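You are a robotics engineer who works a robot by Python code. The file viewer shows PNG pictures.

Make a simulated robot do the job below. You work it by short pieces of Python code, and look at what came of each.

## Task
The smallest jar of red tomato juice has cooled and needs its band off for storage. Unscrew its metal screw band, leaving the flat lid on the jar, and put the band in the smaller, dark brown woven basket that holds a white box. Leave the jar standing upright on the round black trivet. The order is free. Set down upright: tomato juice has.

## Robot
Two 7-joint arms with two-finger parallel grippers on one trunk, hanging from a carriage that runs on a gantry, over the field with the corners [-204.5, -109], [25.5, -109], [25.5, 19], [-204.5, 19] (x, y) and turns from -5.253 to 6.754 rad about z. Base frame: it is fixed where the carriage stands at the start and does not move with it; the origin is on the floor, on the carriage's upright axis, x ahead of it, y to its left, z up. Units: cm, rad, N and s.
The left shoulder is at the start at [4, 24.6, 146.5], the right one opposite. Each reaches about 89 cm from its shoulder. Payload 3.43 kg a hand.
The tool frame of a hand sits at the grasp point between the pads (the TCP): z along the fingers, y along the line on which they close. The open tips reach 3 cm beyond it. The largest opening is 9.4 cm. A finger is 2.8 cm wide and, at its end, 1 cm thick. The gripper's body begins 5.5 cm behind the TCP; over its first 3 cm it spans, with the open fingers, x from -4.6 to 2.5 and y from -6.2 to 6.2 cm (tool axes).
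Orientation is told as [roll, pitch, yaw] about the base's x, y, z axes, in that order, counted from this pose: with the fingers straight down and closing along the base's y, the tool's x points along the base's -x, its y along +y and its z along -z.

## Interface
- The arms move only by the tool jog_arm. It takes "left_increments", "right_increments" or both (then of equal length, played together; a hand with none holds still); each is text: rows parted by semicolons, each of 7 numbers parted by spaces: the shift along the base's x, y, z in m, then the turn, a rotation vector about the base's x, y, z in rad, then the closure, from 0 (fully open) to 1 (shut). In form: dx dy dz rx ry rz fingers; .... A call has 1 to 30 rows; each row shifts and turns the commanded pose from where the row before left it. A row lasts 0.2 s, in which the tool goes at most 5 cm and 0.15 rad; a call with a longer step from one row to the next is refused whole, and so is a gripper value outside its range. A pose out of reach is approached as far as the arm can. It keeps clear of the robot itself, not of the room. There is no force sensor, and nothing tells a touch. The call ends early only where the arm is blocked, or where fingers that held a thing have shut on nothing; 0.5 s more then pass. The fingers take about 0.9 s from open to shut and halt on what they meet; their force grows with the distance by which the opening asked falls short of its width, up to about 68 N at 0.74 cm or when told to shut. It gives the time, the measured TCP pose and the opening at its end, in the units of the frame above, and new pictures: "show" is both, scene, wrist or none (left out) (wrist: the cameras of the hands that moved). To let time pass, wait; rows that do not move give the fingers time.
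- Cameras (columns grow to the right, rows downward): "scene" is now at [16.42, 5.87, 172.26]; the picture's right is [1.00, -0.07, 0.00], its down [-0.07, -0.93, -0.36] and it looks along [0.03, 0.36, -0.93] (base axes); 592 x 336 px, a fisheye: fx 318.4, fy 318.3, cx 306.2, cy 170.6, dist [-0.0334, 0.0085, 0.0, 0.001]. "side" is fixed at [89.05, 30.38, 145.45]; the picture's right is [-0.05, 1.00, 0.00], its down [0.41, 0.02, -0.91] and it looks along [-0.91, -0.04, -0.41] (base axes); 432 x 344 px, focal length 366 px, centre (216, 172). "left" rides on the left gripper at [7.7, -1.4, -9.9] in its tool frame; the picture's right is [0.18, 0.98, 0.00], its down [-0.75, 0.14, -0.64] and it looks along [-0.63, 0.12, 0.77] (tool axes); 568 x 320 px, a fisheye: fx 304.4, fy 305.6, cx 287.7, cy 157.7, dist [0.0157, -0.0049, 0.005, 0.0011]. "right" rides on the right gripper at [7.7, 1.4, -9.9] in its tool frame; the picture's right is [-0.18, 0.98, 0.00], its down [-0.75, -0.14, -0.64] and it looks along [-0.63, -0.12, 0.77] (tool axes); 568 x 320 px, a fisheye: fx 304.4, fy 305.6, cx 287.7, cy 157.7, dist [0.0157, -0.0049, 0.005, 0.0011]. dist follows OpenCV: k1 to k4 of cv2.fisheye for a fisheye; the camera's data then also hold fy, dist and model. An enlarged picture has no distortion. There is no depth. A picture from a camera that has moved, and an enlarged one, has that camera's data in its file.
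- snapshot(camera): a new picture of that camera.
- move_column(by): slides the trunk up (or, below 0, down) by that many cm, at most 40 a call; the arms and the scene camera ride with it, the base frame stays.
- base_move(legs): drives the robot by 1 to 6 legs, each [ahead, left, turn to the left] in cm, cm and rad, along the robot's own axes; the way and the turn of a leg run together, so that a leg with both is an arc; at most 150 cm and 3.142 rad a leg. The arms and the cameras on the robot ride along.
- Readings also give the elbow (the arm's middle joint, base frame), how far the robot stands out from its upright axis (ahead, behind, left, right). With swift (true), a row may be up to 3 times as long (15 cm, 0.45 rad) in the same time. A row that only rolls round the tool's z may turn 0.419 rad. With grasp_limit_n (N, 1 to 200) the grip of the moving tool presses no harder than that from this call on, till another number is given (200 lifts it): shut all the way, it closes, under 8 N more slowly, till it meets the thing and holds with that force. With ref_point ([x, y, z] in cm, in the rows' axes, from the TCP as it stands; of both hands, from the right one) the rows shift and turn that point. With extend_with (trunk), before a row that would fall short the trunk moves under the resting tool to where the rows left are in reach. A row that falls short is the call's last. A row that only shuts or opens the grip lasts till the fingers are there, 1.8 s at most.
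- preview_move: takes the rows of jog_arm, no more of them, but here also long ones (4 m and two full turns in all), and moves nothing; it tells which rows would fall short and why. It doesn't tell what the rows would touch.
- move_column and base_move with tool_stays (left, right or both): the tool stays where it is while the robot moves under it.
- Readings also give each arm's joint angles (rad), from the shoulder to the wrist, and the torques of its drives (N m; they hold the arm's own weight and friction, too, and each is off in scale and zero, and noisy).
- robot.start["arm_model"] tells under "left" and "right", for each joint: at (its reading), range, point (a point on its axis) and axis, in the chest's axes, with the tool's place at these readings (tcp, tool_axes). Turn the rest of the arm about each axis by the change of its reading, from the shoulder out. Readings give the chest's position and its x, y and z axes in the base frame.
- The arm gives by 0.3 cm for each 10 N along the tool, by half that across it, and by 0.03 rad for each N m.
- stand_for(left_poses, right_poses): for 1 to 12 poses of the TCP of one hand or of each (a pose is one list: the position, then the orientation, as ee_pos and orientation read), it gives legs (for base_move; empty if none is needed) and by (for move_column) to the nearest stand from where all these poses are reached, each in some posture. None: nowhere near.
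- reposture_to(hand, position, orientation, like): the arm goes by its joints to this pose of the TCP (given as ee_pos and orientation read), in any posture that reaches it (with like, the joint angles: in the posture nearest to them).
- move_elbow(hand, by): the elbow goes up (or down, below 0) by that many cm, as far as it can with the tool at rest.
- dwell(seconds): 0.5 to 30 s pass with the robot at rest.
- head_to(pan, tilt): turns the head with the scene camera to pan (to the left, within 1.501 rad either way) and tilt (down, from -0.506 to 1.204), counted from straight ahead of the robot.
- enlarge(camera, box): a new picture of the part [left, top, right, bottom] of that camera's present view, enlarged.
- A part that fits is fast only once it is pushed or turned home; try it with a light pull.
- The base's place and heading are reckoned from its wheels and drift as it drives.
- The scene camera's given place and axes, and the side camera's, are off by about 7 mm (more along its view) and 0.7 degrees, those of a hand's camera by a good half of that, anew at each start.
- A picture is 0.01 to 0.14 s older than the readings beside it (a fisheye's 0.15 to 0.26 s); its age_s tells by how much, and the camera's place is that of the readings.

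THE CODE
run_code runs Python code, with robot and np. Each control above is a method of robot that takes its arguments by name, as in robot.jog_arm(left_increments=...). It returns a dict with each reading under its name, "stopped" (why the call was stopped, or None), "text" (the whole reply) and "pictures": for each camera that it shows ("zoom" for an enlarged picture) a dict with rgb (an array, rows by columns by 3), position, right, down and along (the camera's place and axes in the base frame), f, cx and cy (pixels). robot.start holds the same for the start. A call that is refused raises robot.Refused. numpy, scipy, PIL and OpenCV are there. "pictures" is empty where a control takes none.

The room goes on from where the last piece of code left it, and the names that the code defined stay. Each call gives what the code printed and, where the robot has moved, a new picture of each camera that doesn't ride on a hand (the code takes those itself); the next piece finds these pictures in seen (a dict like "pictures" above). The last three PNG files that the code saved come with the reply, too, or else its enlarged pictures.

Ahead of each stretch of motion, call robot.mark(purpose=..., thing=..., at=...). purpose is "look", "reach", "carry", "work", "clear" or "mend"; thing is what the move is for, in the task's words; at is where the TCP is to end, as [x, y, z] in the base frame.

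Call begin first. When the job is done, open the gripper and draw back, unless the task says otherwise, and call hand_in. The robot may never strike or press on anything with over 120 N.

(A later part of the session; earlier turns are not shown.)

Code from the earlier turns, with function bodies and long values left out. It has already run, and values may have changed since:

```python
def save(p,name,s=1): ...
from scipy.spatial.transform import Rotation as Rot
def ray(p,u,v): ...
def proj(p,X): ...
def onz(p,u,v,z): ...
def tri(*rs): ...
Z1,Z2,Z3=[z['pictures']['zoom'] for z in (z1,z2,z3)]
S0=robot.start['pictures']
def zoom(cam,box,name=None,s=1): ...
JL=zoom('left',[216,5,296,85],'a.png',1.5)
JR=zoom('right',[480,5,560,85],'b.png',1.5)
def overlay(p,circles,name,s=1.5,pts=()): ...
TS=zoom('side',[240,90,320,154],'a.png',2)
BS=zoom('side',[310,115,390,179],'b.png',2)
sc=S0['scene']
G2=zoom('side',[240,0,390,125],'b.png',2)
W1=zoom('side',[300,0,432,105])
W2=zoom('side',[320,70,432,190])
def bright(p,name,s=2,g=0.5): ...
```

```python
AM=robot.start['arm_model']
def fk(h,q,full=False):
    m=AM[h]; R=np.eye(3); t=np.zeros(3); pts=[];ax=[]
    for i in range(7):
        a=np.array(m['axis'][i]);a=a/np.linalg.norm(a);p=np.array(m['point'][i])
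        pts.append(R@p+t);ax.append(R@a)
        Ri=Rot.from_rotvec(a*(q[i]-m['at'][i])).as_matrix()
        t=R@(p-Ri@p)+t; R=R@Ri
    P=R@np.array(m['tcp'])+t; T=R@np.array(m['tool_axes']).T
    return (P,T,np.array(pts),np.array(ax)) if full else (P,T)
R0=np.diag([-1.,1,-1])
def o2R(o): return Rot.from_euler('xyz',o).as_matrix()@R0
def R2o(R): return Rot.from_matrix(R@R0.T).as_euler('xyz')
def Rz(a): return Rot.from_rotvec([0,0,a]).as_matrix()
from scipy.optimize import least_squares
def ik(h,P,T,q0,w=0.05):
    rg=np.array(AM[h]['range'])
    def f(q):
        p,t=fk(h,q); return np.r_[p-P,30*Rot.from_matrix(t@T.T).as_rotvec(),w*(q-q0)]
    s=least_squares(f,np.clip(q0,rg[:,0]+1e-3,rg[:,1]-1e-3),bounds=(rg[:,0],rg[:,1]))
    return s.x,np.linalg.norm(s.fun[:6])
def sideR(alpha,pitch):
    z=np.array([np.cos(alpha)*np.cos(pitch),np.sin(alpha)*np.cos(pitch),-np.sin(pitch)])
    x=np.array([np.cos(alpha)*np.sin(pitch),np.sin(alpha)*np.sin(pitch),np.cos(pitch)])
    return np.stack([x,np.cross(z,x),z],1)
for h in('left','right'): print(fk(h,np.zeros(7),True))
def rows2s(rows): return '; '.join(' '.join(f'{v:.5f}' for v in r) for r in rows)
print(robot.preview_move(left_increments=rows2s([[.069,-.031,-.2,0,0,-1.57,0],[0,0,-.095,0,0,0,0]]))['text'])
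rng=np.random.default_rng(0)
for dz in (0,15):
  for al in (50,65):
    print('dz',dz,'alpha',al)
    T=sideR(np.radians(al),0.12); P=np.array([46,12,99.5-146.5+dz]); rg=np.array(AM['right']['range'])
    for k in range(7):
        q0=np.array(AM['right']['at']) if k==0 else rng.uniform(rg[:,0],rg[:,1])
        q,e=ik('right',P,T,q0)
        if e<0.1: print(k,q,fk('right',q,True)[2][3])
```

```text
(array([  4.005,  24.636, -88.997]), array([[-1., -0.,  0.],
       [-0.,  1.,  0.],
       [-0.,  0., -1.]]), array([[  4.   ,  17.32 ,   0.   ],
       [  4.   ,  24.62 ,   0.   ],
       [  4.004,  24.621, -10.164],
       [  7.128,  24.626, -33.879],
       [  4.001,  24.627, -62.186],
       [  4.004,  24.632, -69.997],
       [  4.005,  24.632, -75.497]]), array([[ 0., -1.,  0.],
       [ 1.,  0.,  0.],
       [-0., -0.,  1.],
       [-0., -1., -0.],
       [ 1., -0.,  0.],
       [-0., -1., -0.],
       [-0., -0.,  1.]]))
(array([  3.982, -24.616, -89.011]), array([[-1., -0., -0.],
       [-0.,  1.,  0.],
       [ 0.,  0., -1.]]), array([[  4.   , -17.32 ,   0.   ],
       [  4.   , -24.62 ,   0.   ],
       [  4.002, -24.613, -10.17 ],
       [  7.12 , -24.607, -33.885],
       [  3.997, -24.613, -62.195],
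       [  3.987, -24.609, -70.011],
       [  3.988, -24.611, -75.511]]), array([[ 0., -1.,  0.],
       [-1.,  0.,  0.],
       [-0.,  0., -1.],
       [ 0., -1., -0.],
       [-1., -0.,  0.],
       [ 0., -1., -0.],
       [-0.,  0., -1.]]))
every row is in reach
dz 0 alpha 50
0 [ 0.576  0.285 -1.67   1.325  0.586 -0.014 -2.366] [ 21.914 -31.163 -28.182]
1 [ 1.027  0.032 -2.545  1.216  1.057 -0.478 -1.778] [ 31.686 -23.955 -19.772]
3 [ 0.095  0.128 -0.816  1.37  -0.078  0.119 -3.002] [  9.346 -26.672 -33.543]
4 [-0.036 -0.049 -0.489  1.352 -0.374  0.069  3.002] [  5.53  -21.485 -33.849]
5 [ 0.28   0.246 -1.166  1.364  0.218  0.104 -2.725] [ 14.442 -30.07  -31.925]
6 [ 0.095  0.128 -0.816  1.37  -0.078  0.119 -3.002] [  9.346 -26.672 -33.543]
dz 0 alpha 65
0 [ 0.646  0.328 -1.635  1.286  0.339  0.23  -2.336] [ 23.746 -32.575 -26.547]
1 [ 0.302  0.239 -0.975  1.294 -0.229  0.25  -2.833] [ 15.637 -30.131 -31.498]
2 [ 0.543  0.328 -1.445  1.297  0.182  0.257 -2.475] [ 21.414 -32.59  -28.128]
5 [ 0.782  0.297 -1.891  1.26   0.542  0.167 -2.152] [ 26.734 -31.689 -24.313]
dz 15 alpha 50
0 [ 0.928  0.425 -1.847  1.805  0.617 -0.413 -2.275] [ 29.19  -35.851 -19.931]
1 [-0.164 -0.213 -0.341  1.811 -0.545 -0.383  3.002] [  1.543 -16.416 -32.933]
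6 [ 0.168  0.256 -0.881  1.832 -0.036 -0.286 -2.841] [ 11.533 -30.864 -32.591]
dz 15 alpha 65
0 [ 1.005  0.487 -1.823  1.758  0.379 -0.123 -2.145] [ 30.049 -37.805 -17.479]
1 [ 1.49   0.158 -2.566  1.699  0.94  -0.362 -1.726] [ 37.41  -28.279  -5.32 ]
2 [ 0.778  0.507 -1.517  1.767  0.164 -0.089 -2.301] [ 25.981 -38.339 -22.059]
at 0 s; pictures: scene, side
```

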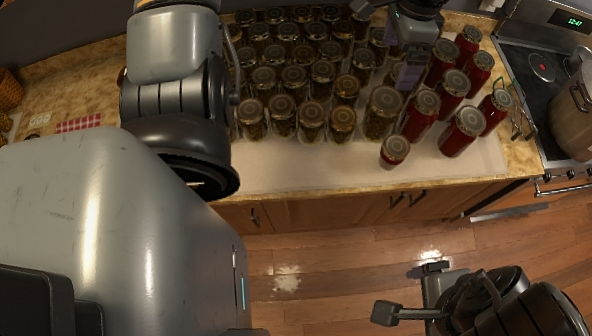

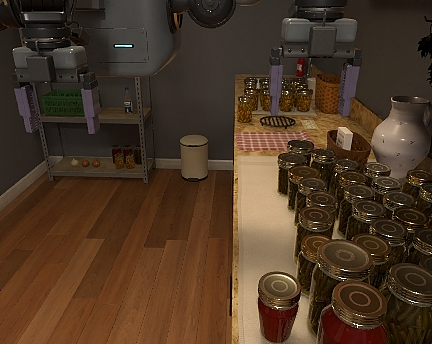

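```python
st=robot.start
def tool(st,h): return np.array(st[h+'_ee_pos']),o2R(st[h+'_orientation'])
def tippts(st,h):
    P,T=tool(st,h); g=st[h+'_finger_gap']/2
    return [P+T@np.array([x,s*g,z]) for s in(-1,1) for x in(-1.4,1.4) for z in (3,2,1,0,-1,-2,-3)]
F1=zoom('left',[110,50,230,170]); overlay(F1,[],'a.png',1.5,tippts(st,'left'))
F2=zoom('left',[340,85,460,205]); overlay(F2,[],'b.png',1.5,tippts(st,'left'))
overlay(G2,[],'c.png',2,tippts(st,'left'))
```

```text
left (568, 568, 3) 1143.3
left (568, 568, 3) 1203.9
at 0 s; pictures: a.png, b.png, c.png
```

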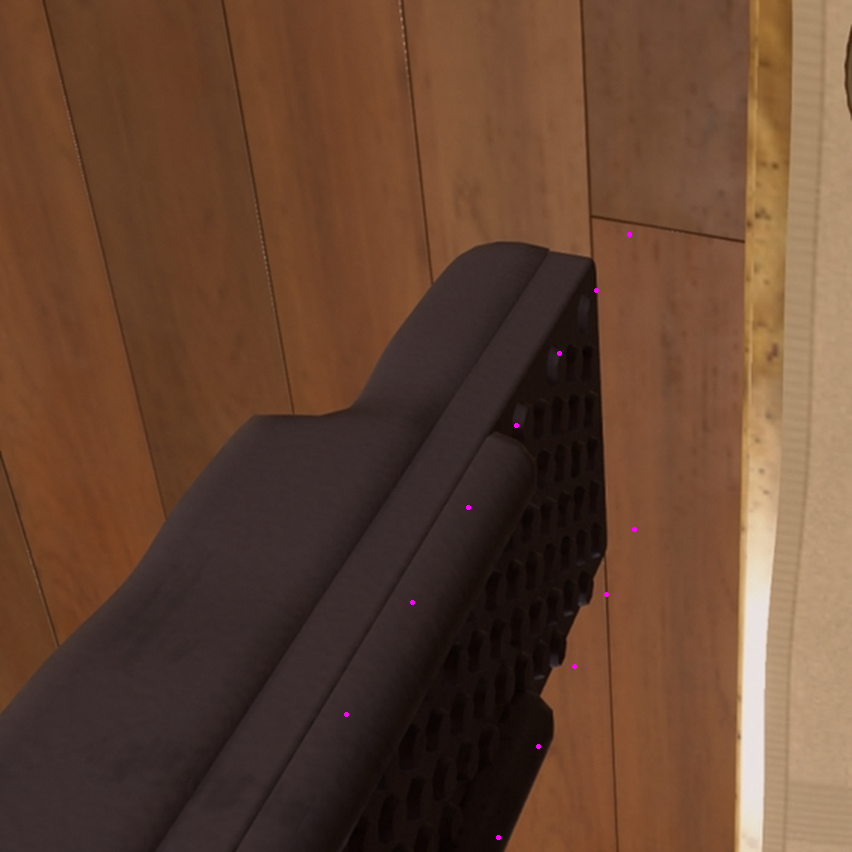

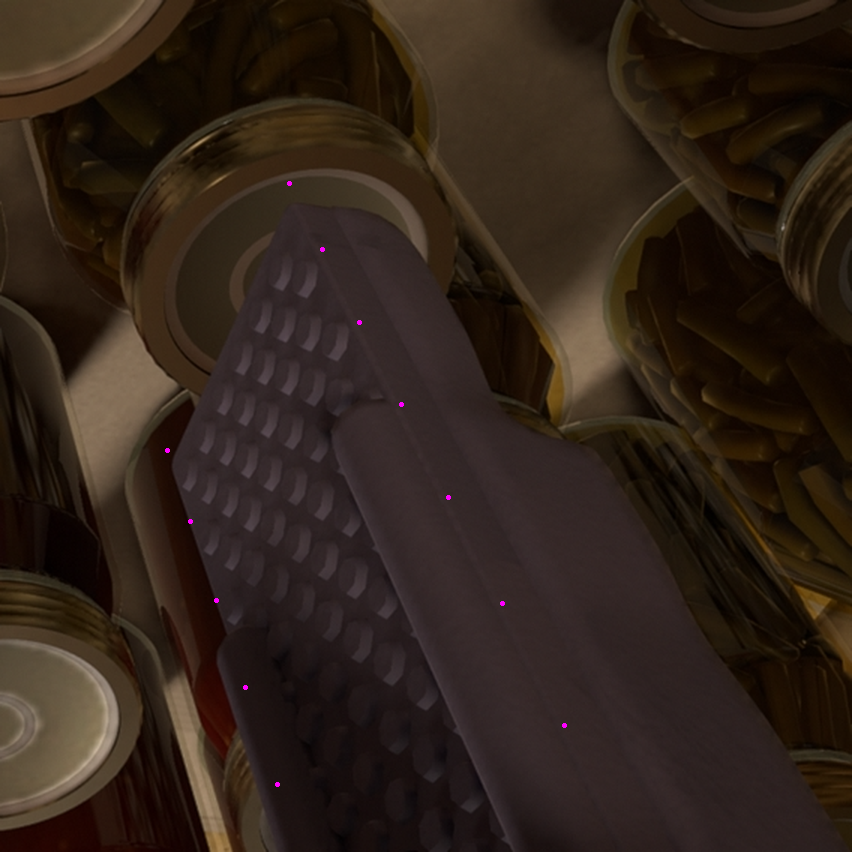

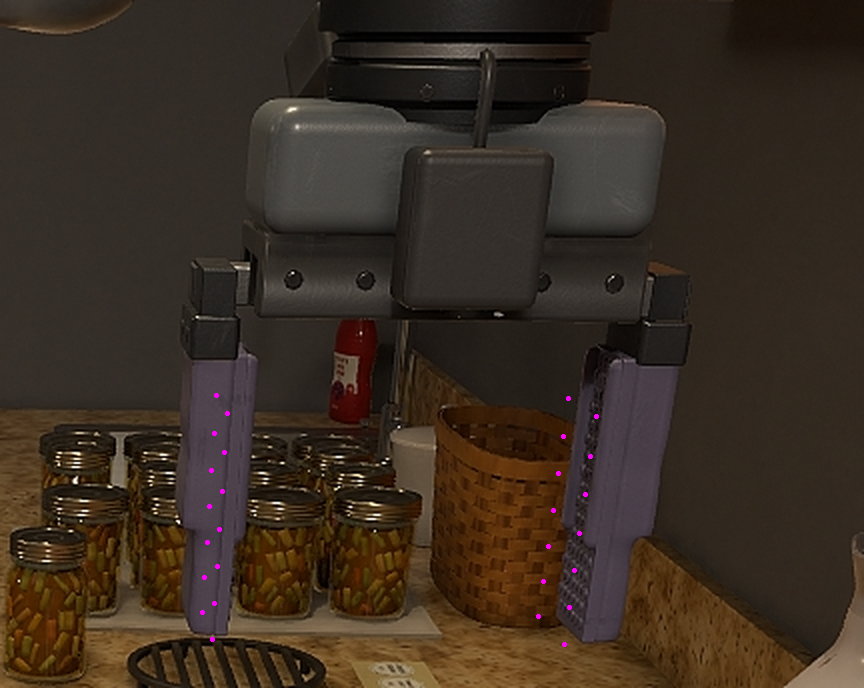

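```python
from scipy.interpolate import CubicSpline, PchipInterpolator
def ease(n):
    v=np.ones(n)
    if n>=5: v[0]=v[-1]=0.4; v[1]=v[-2]=0.8
    elif n>=3: v[0]=v[-1]=0.6
    return np.r_[0,np.cumsum(v)]/v.sum()
def poses2rows(Ps,Rs,g):
    g=np.broadcast_to(g,(len(Ps)-1,))
    return [np.r_[(Ps[i+1]-Ps[i])/100,Rot.from_matrix(Rs[i+1]@Rs[i].T).as_rotvec(),g[i]] for i in range(len(Ps)-1)]
def bez(cp,s):
    cp=[np.array(c,float) for c in cp]
    while len(cp)>1: cp=[a*(1-s)+b*s for a,b in zip(cp[:-1],cp[1:])]
    return cp[0]
def chk(rows):
    r=np.array(rows); print('rows',len(r),'max step cm',100*np.linalg.norm(r[:,:3],axis=1).max().round(4),'rad',np.linalg.norm(r[:,3:6],axis=1).max().round(3))
def show(r,keys=('stopped','time_s','left_ee_pos','left_orientation','left_finger_gap','left_joint angles','left_joint torques','left_elbow','right_ee_pos','right_orientation','right_finger_gap','right_joint angles','right_joint torques','right_elbow','robot x, y, heading','chest position')):
    for k in keys: print(k,r.get(k))
P0,T0=tool(st,'left')
tgt=np.array([41.2,38.25,112.0])
s=ease(13)
Ps=[bez([P0,[41.2,38.25,126],tgt],u) for u in s]; Rs=[Rz(-np.pi/2*u)@T0 for u in s]
rows=poses2rows(Ps,Rs,0);chk(rows)
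robot.mark(purpose='reach',thing='smallest jar of red tomato juice',at=[41.2,38.25,104.0])
st=robot.jog_arm(left_increments=rows2s(rows),show='wrist');show(st)
save(st['pictures']['left'],'a.png',2)
```

```text
rows 13 max step cm 2.29 rad 0.138
stopped None
time_s 3.1
left_ee_pos [41.27, 38.09, 111.92]
left_orientation [0.006, 0.002, -1.571]
left_finger_gap 9.4
left_joint angles [-0.864, 2.361, 0.223, 1.997, -0.668, 0.152, 0.951]
left_joint torques [21.86, 5.53, 2.89, -0.97, -0.12, -0.26, -0.26]
left_elbow [24.87, 47.96, 160.06]
right_ee_pos [32.07, 1.41, 129.01]
right_orientation [0.001, 0.0, 0.0]
right_finger_gap 9.39
right_joint angles [2.372, 0.086, -1.995, 2.142, -0.85, 0.497, -2.646]
right_joint torques [13.54, 5.61, 6.46, -5.29, 0.07, -0.02, 0.15]
right_elbow [28.48, -24.58, 169.87]
robot x, y, heading [0.13, 0.26, -0.003]
chest position [-0.03, -0.02, 146.49]
at 3 s; pictures: scene, side, a.png
```

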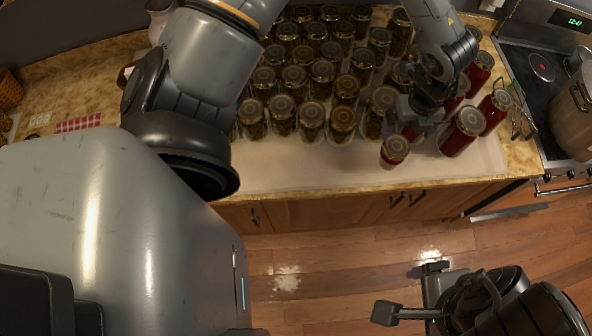

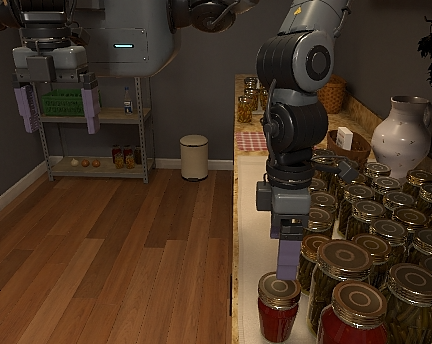

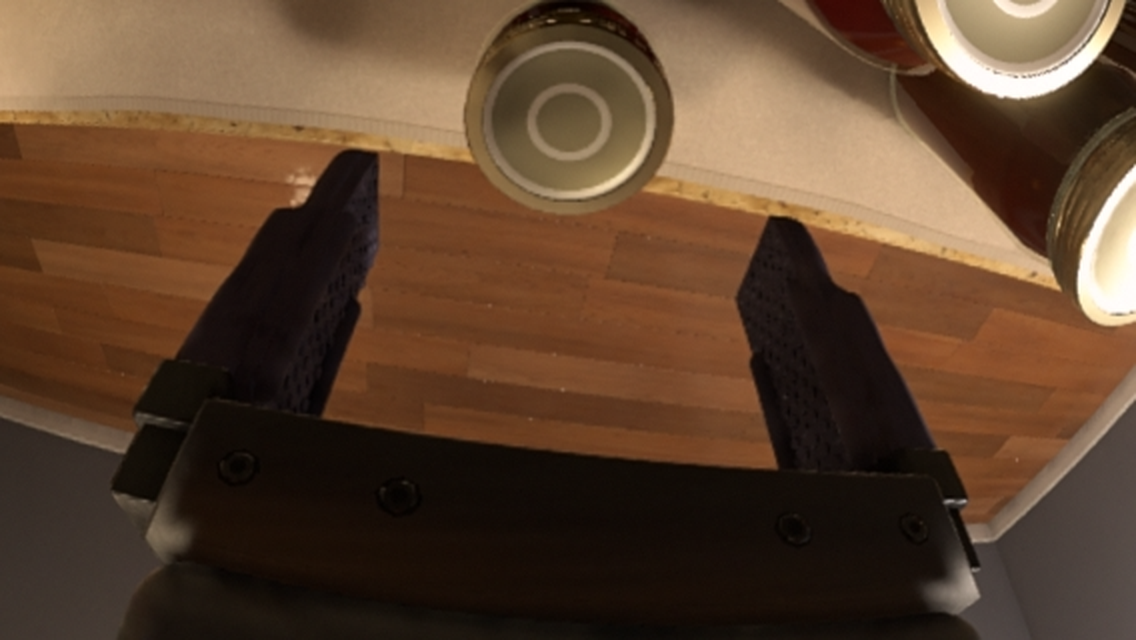

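```python
JL2=zoom('left',[220,0,350,130]);JS2=zoom('side',[240,250,320,330])
overlay(JL2,[(41.2,38.25,102.7,3.5),(41.2,38.25,102.6,1.4)],'a.png',1.5,[(41.2,38.25,102.6)])
overlay(JS2,[(41.2,38.25,102.7,3.5)],'b.png',2,tippts(st,'left'))
JR2=zoom('right',[500,20,560,80],'c.png',1.5)
```

```text
left (568, 568, 3) 1172.8
side (344, 432, 3) 1571.5
right (568, 568, 3) 1144.3
at 3 s; pictures: a.png, b.png, c.png
```

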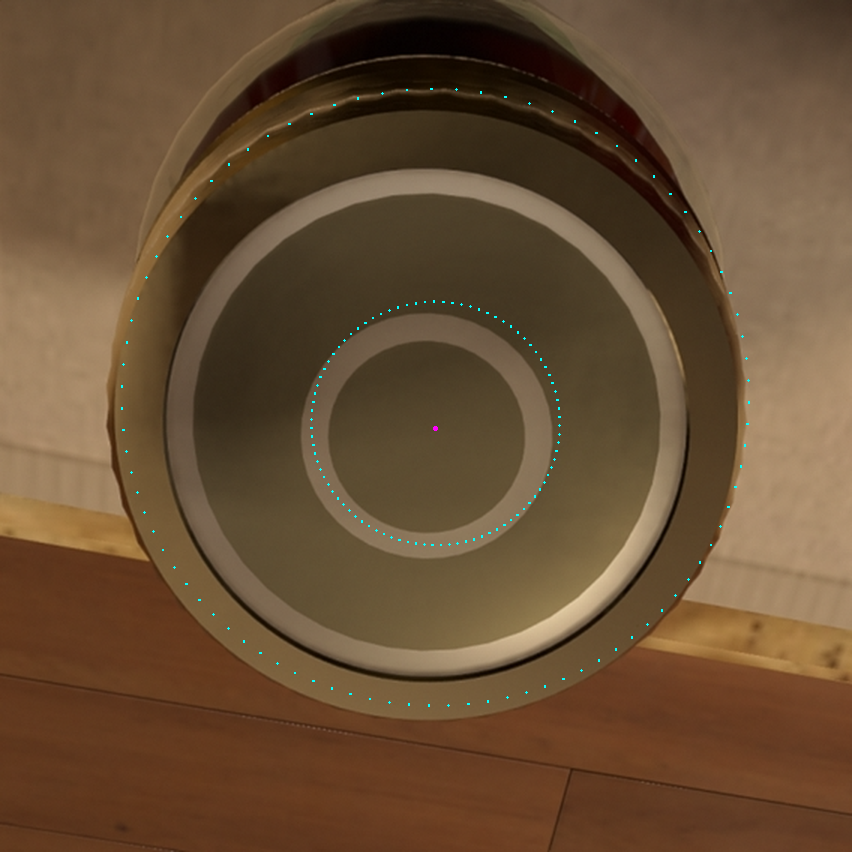

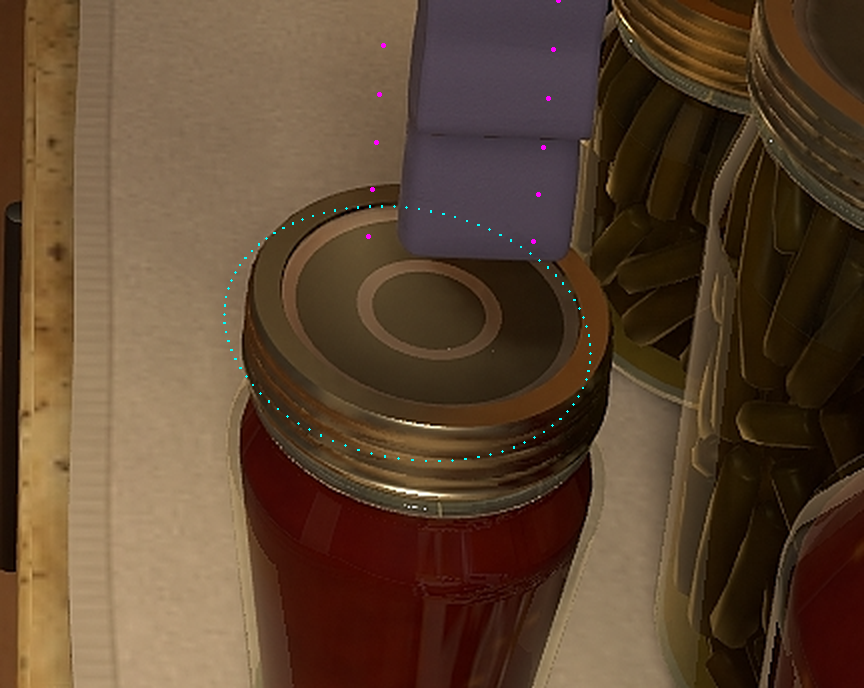

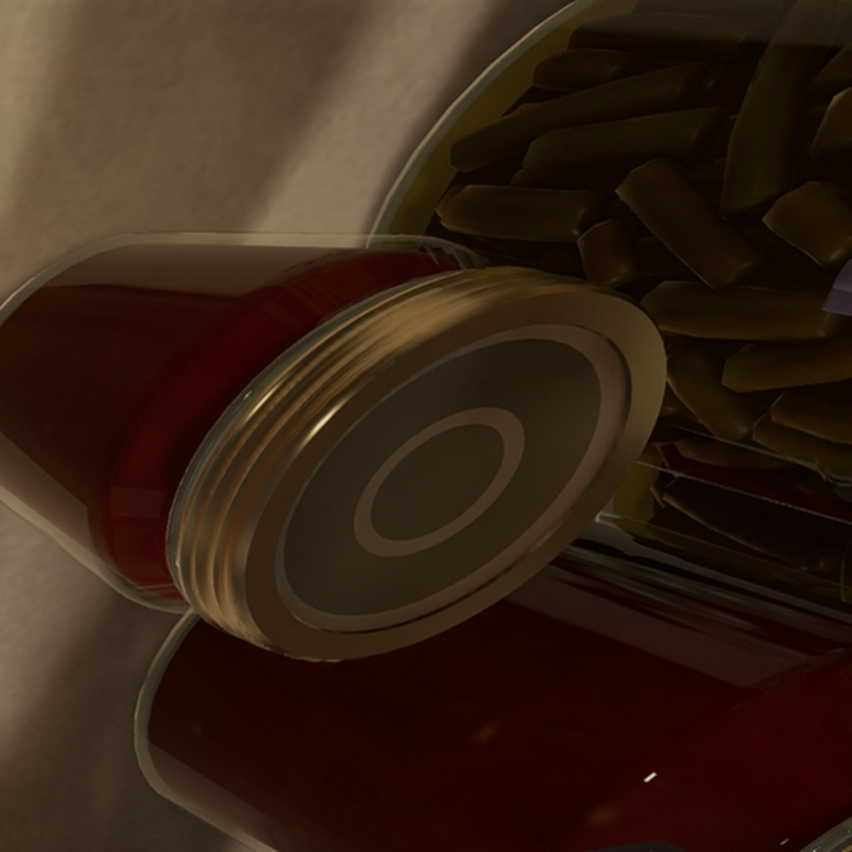

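```python
def line(d,n,g,rv=(0,0,0)):
    ds=np.diff(ease(n)); g=np.broadcast_to(g,(n,))
    return [np.r_[np.array(d,float)/100*k,np.array(rv,float)*k,gg] for k,gg in zip(ds,g)]
rows=line([-0.04,0.05,-7.72],6,0)+[[0,0,0,0,0,0,1]]
st=robot.jog_arm(left_increments=rows2s(rows),show='wrist',grasp_limit_n=40);show(st)
save(st['pictures']['left'],'a.png',2)
JS3=zoom('side',[240,260,320,344],'b.png',2)
JR3=zoom('right',[495,15,560,80],'c.png',1.5)
```

```text
stopped None
time_s 6.2
left_ee_pos [41.19, 38.31, 104.14]
left_orientation [0.006, 0.002, -1.571]
left_finger_gap 7.2
left_joint angles [-1.117, 2.389, 0.267, 1.88, -0.555, 0.063, 0.937]
left_joint torques [22.87, 3.33, 2.64, -0.57, 0.02, -0.16, -0.27]
left_elbow [27.95, 47.14, 155.02]
right_ee_pos [32.07, 1.4, 129.01]
right_orientation [0.001, 0.0, 0.0]
right_finger_gap 9.39
right_joint angles [2.372, 0.086, -1.995, 2.142, -0.85, 0.497, -2.646]
right_joint torques [13.82, 4.82, 6.34, -5.24, 0.02, 0.06, 0.18]
right_elbow [28.48, -24.58, 169.87]
robot x, y, heading [0.13, 0.26, -0.003]
chest position [-0.03, -0.02, 146.49]
side (344, 432, 3) 1496.6
right (568, 568, 3) 1062.1
at 6 s; pictures: scene, side, a.png, b.png, c.png
```

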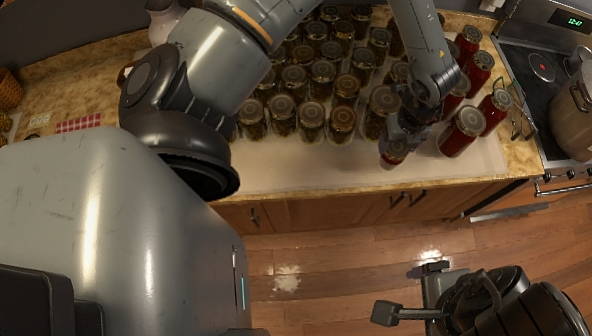

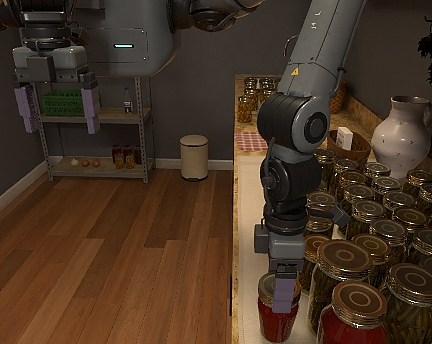

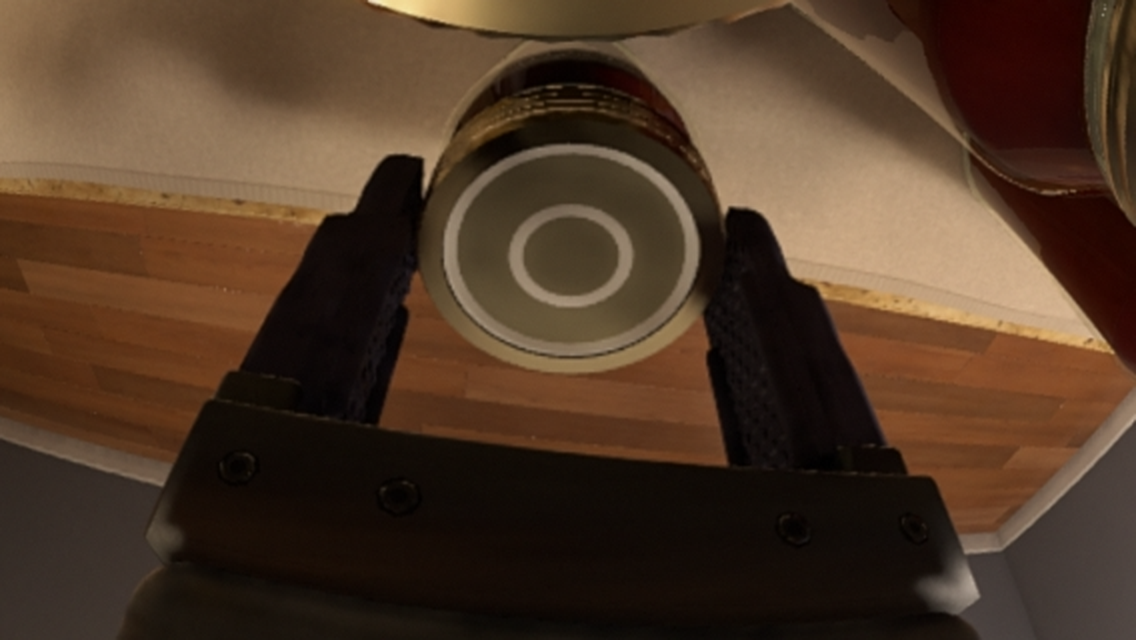

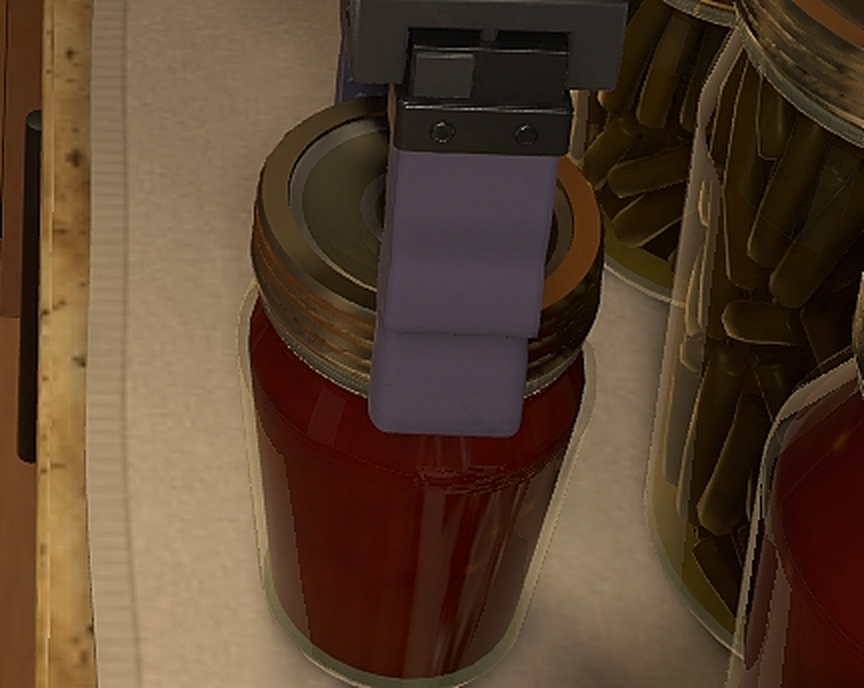

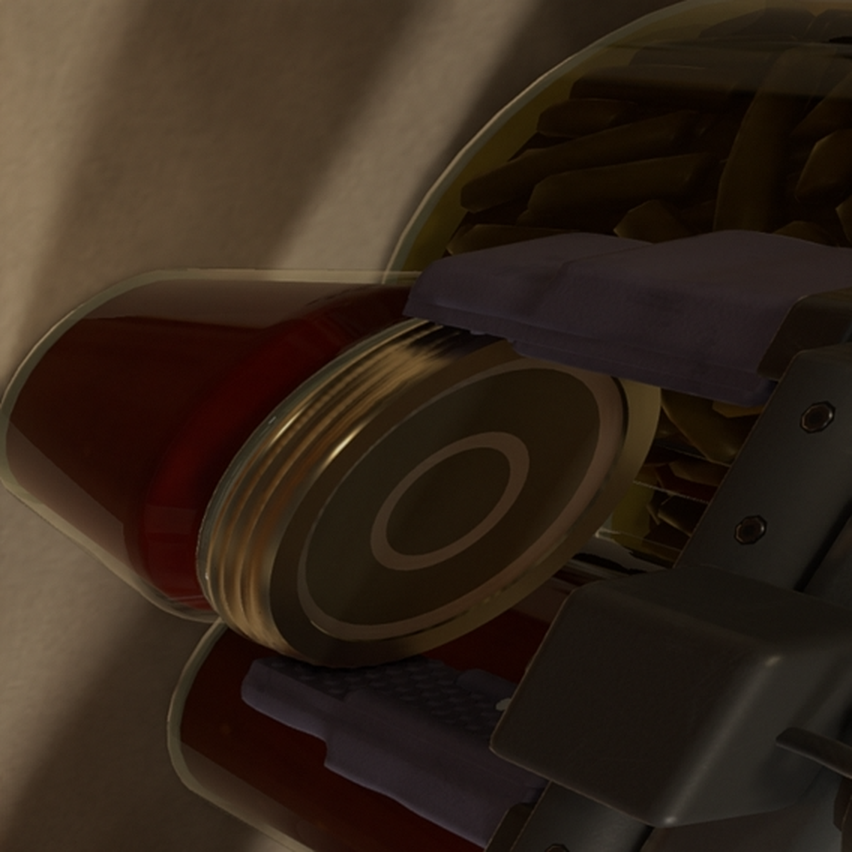

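```python
GRASP=st
GL=zoom('left',[200,10,380,190])
from scipy.spatial.transform import Slerp
def slerp(A,B,u): return Rot.from_rotvec(Rot.from_matrix(B@A.T).as_rotvec()*u).as_matrix()@A
def chest(st): return np.array(st['chest position']),np.array(st['chest axes']).T
def sim(st,h,Ps,Rs,every=3):
    c,A=chest(st); q=np.array(st[h+'_joint angles'])
    for i,(P,T) in enumerate(zip(Ps,Rs)):
        q,e=ik(h,A.T@(P-c),A.T@T,q)
        if i%every==0 or i==len(Ps)-1: print(h,i,P,q,round(e,2),A@fk(h,q,True)[2][3]+c)
    return q
PL,TL=tool(st,'left');PR,TR=tool(st,'right')
n=20; s=ease(n)
PsL=[bez([PL,PL+[0,-1,16],[40.5,31,125],[40,20,125]],u) for u in s]
ang=np.r_[0,np.cumsum([0,0,0.03,0.08,0.13]+[0.147]*13+[0.12,0.06])]
RsL=[Rz(-a)@TL for a in ang]
TRt=sideR(np.radians(65),0.08)
PsR=[bez([PR,[34,-10,126],[37,-10,117]],u) for u in s]; RsR=[slerp(TR,TRt,u) for u in s]
rl_=poses2rows(PsL,RsL,1);rr_=poses2rows(PsR,RsR,0);chk(rl_);chk(rr_)
sim(st,'left',PsL,RsL);sim(st,'right',PsR,RsR)
print(robot.preview_move(left_increments=rows2s(rl_),right_increments=rows2s(rr_)))
```

```text
left (568, 568, 3) 860.2
rows 20 max step cm 2.3 rad 0.147
rows 20 max step cm 1.21 rad 0.127
left 0 [ 41.19  38.31 104.14] [-1.121  2.389  0.267  1.877 -0.551  0.058  0.934] 0.0 [ 28.063  47.149 154.774]
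left 3 [ 41.162  37.725 109.412] [-0.95   2.375  0.242  1.972 -0.63   0.109  0.928] 0.0 [ 26.01   47.563 158.511]
left 6 [ 41.045  36.204 115.178] [-0.765  2.42   0.203  2.067 -0.663  0.195  0.638] 0.0 [ 24.095  46.495 163.017]
left 9 [ 40.857  33.864 119.45 ] [-0.644  2.494  0.198  2.134 -0.656  0.276  0.285] 0.0 [ 22.875  44.532 166.563]
left 12 [ 40.622  30.722 122.391] [-0.581  2.566  0.242  2.181 -0.647  0.337 -0.055] 0.0 [ 22.32   42.419 168.924]
left 15 [ 40.362  26.792 124.166] [-0.599  2.566  0.398  2.207 -0.736  0.361 -0.402] 0.0 [ 22.738  42.032 168.883]
left 18 [ 40.1    22.092 124.936] [-0.695  2.566  0.615  2.209 -0.855  0.36  -0.738] 0.0 [ 24.753  41.537 167.436]
left 20 [ 40.  20. 125.] [-0.763  2.566  0.726  2.201 -0.923  0.35  -0.878] 0.0 [ 26.073  41.309 166.234]
right 0 [ 32.07   1.4  129.01] [ 2.367  0.083 -1.998  2.138 -0.848  0.493 -2.647] 0.0 [ 28.684 -24.596 169.881]
right 3 [ 32.547  -1.163 128.205] [ 2.279  0.311 -2.045  2.214 -0.762  0.432 -2.571] 0.0 [ 30.051 -32.346 166.943]
right 6 [ 33.246  -4.133 126.83 ] [ 2.161  0.609 -2.118  2.281 -0.633  0.362 -2.515] 0.0 [ 29.232 -41.835 161.459]
right 9 [ 34.003  -6.497 125.138] [ 2.027  0.876 -2.189  2.309 -0.476  0.313 -2.49 ] 0.0 [ 26.008 -49.033 155.279]
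right 12 [ 34.816  -8.254 123.126] [ 1.855  1.08  -2.245  2.304 -0.262  0.287 -2.464] 0.0 [ 21.92  -53.369 149.708]
right 15 [ 35.686  -9.406 120.797] [ 1.632  1.182 -2.283  2.272  0.041  0.268 -2.405] 0.0 [ 19.102 -55.098 145.373]
right 18 [ 36.613  -9.952 118.148] [ 1.353  1.16  -2.282  2.212  0.428  0.229 -2.299] 0.0 [ 18.851 -54.766 141.114]
right 20 [ 37. -10. 117.] [ 1.232  1.121 -2.265  2.178  0.59   0.202 -2.246] 0.0 [ 19.25  -54.105 138.992]
{'stopped': None, 'text': 'every row is in reach', 'every row is in reach': '', 'pictures': {}}
at 6 s; pictures: scene, side, 029_zoom.png
```

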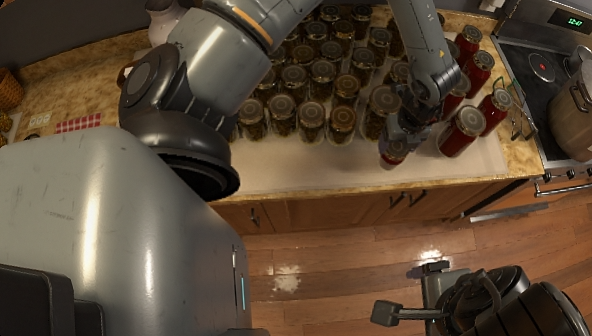

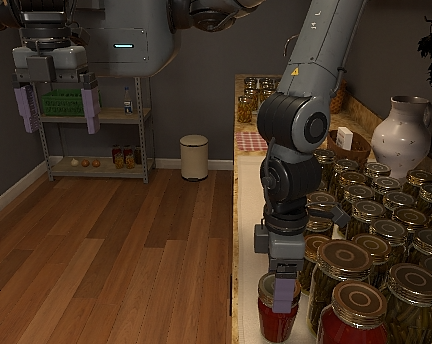

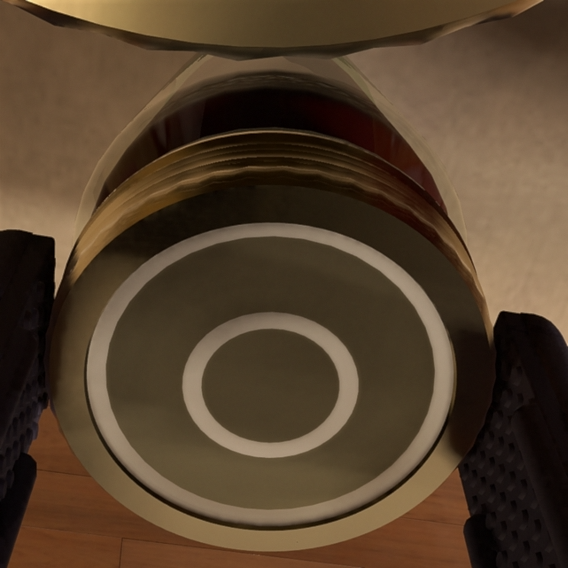

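```python
robot.mark(purpose='carry',thing='smallest jar of red tomato juice',at=[-87,52.4,106])
st=robot.jog_arm(left_increments=rows2s(rl_),right_increments=rows2s(rr_),show='wrist');show(st)
save(st['pictures']['left'],'a.png',1.5);save(st['pictures']['right'],'b.png',2)
```

```text
stopped None
time_s 10.7
left_ee_pos [40.07, 19.9, 124.9]
left_orientation [0.001, -0.002, 2.385]
left_finger_gap 7.2
left_joint angles [-0.833, 2.52, 0.829, 2.192, -1.03, 0.33, -0.89]
left_joint torques [24.42, 0.97, 4.57, -3.26, 0.01, -0.18, -0.16]
left_elbow [26.64, 42.38, 164.25]
right_ee_pos [36.92, -10.13, 117.12]
right_orientation [-0.006, 1.489, -2.007]
right_finger_gap 9.39
right_joint angles [1.148, 1.157, -2.15, 2.187, 0.524, 0.215, -2.262]
right_joint torques [10.49, 4.25, 7.01, 4.26, 1.68, 0.74, 0.11]
right_elbow [18.01, -54.78, 138.53]
robot x, y, heading [0.13, 0.26, -0.003]
chest position [-0.05, -0.02, 146.48]
at 11 s; pictures: scene, side, a.png, b.png
```

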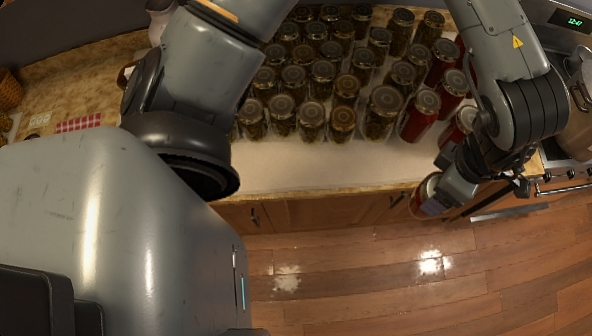

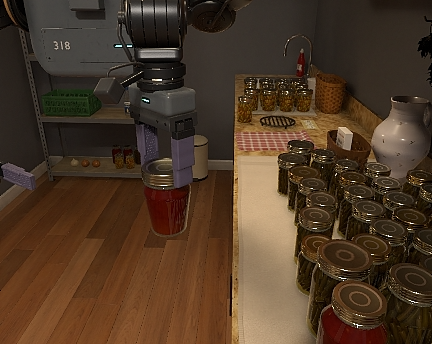

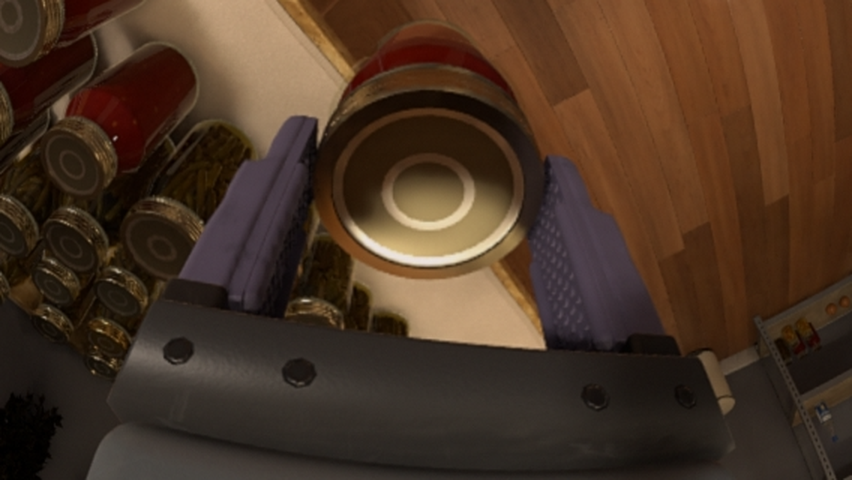

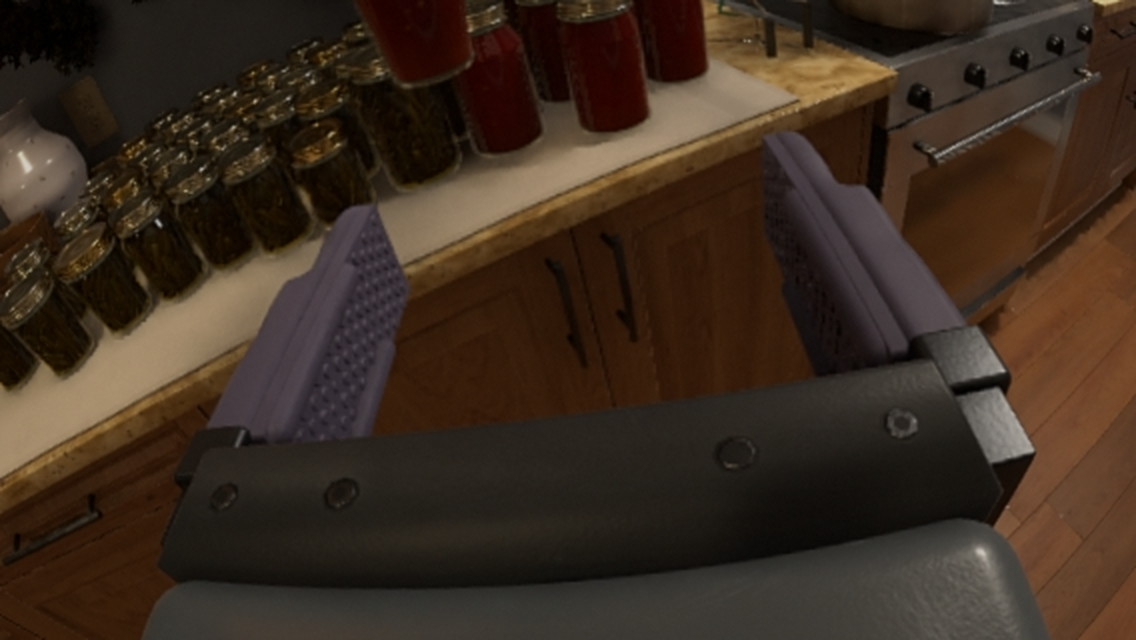

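```python
JH=zoom('side',[120,145,220,245],'a.png',2); HOLD=st
TS2=zoom('side',[240,95,315,155],'b.png',2)
def legs_for(cur,wps):
    out=[];x,y,h=cur
    for X,Y,H in wps:
        th=H-h; d=Rz(-h)[:2,:2]@np.array([X-x,Y-y])
        V=np.eye(2) if abs(th)<1e-6 else np.array([[np.sin(th),-(1-np.cos(th))],[1-np.cos(th),np.sin(th)]])/th
        a,l=np.linalg.solve(V,d); out.append([round(float(a),2),round(float(l),2),round(float(th),4)]); x,y,h=X,Y,H
    return out
legs=legs_for(st['robot x, y, heading'],[(-37,-8,np.pi/4),(-76,4,np.pi/2)]);print(legs,st['stands out'])
st=robot.base_move(legs=legs);show(st)
st=robot.head_to(pan=-0.05,tilt=1.02)
save(st['pictures']['scene'],'c.png',2)
```

```text
side (344, 432, 3) 1257.2
side (344, 432, 3) 2095.3
[[-38.46, 6.69, 0.7884], [-3.94, 41.69, 0.7854]] [49.3, 9.4, 50.5, 62.4]
stopped None
time_s 27.1
left_ee_pos [-96.39, 43.41, 125.15]
left_orientation [0.002, -0.002, -2.323]
left_finger_gap 7.2
left_joint angles [-0.831, 2.519, 0.827, 2.192, -1.03, 0.332, -0.89]
left_joint torques [24.16, 1.17, 5.19, -3.31, 0.0, -0.17, -0.25]
left_elbow [-118.82, 30.0, 164.15]
right_ee_pos [-66.45, 40.37, 117.03]
right_orientation [0.011, 1.488, -0.421]
right_finger_gap 9.39
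right_joint angles [1.15, 1.157, -2.15, 2.185, 0.524, 0.213, -2.264]
right_joint torques [10.6, 4.26, 7.11, 4.64, 1.79, 0.7, 0.15]
right_elbow [-21.82, 21.47, 138.35]
robot x, y, heading [-76.55, 3.15, 1.566]
chest position [-76.3, 3.34, 146.5]
at 29 s; pictures: scene, side, a.png, b.png, c.png
```

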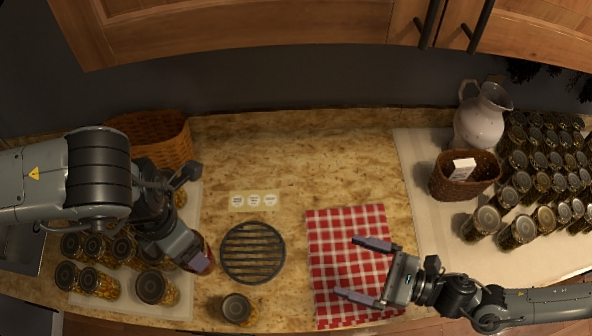

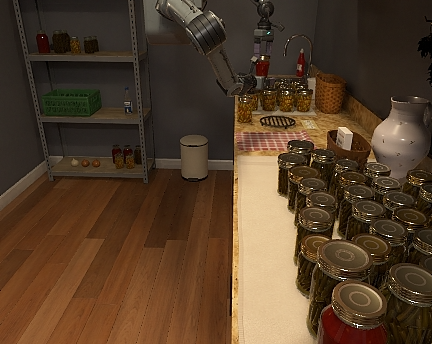

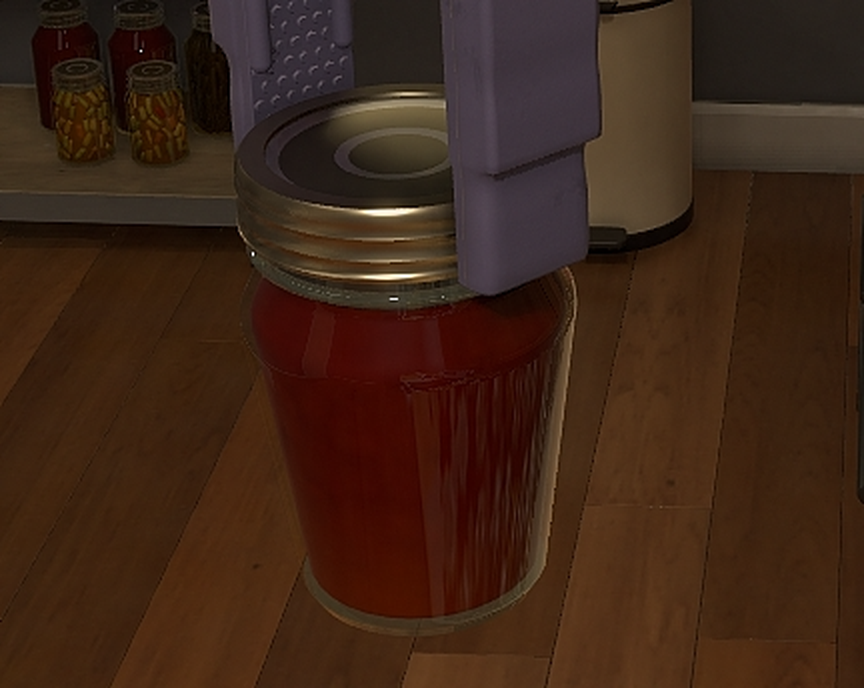

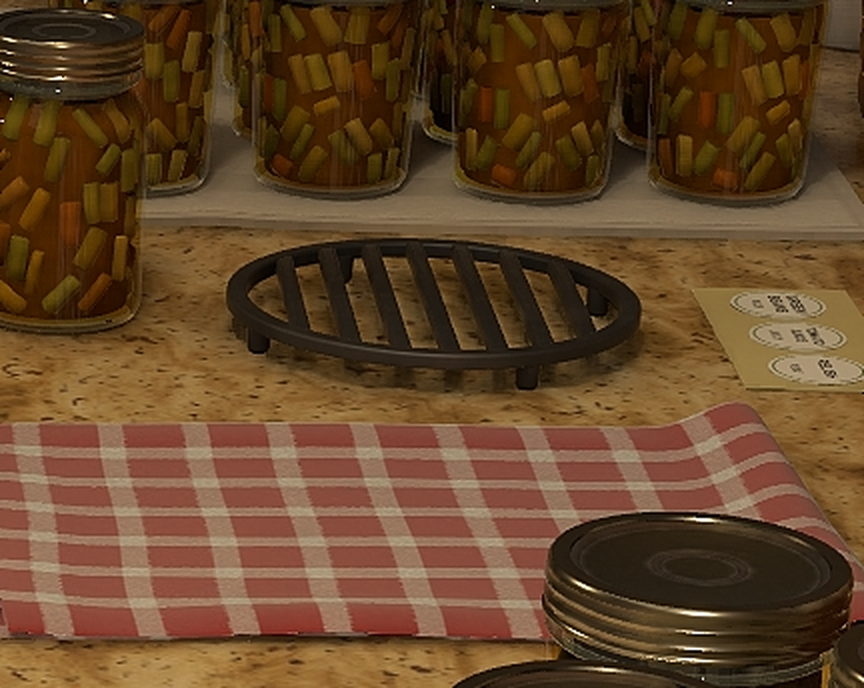

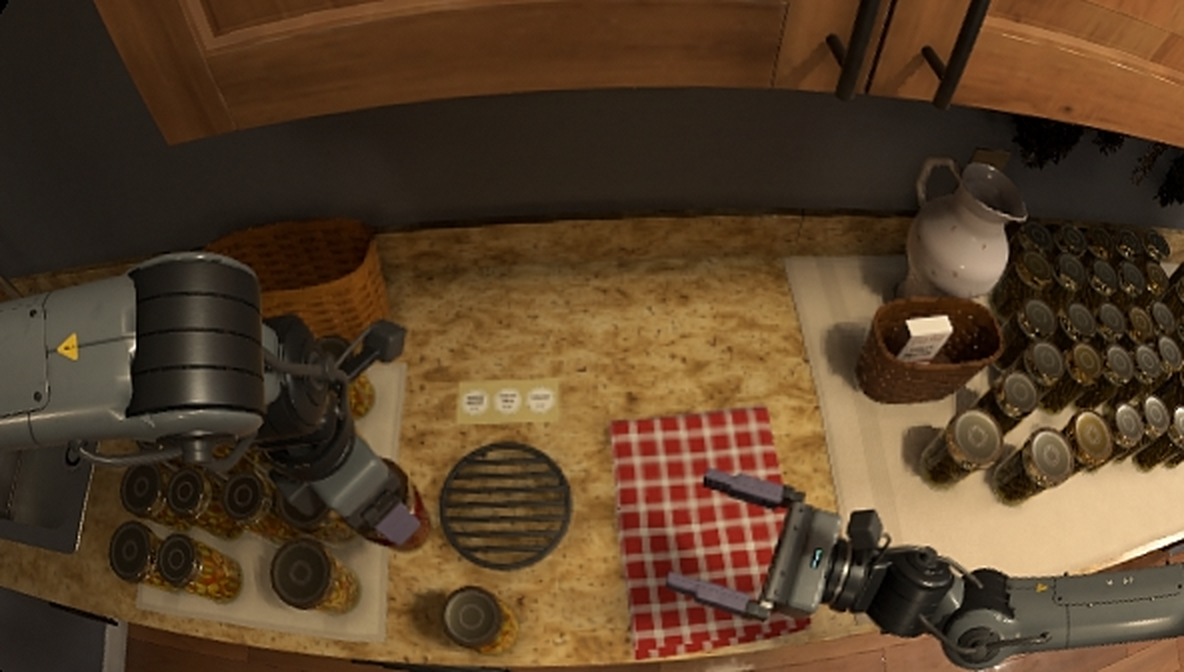

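```python
SC1=st['pictures']['scene'];ST1=st
pl=robot.snapshot(camera='left')['pictures']['left'];pr=robot.snapshot(camera='right')['pictures']['right']
Tc=onz(SC1,505/2,505/2,94);print(Tc,SC1['position'])
print(proj(pl,Tc),proj(pr,Tc))
TC=zoom('scene',[203,185,303,300],'a.png',1.5)
save(pl,'b.png',2);save(pr,'c.png',2)
```

```text
[-88.894  51.011  94.   ] [-76.11  26.62 173.4 ]
[[305.806 -78.121]] [[315.353 146.351]]
scene (592, 592, 3) 1454.5
at 29 s; pictures: a.png, b.png, c.png
```

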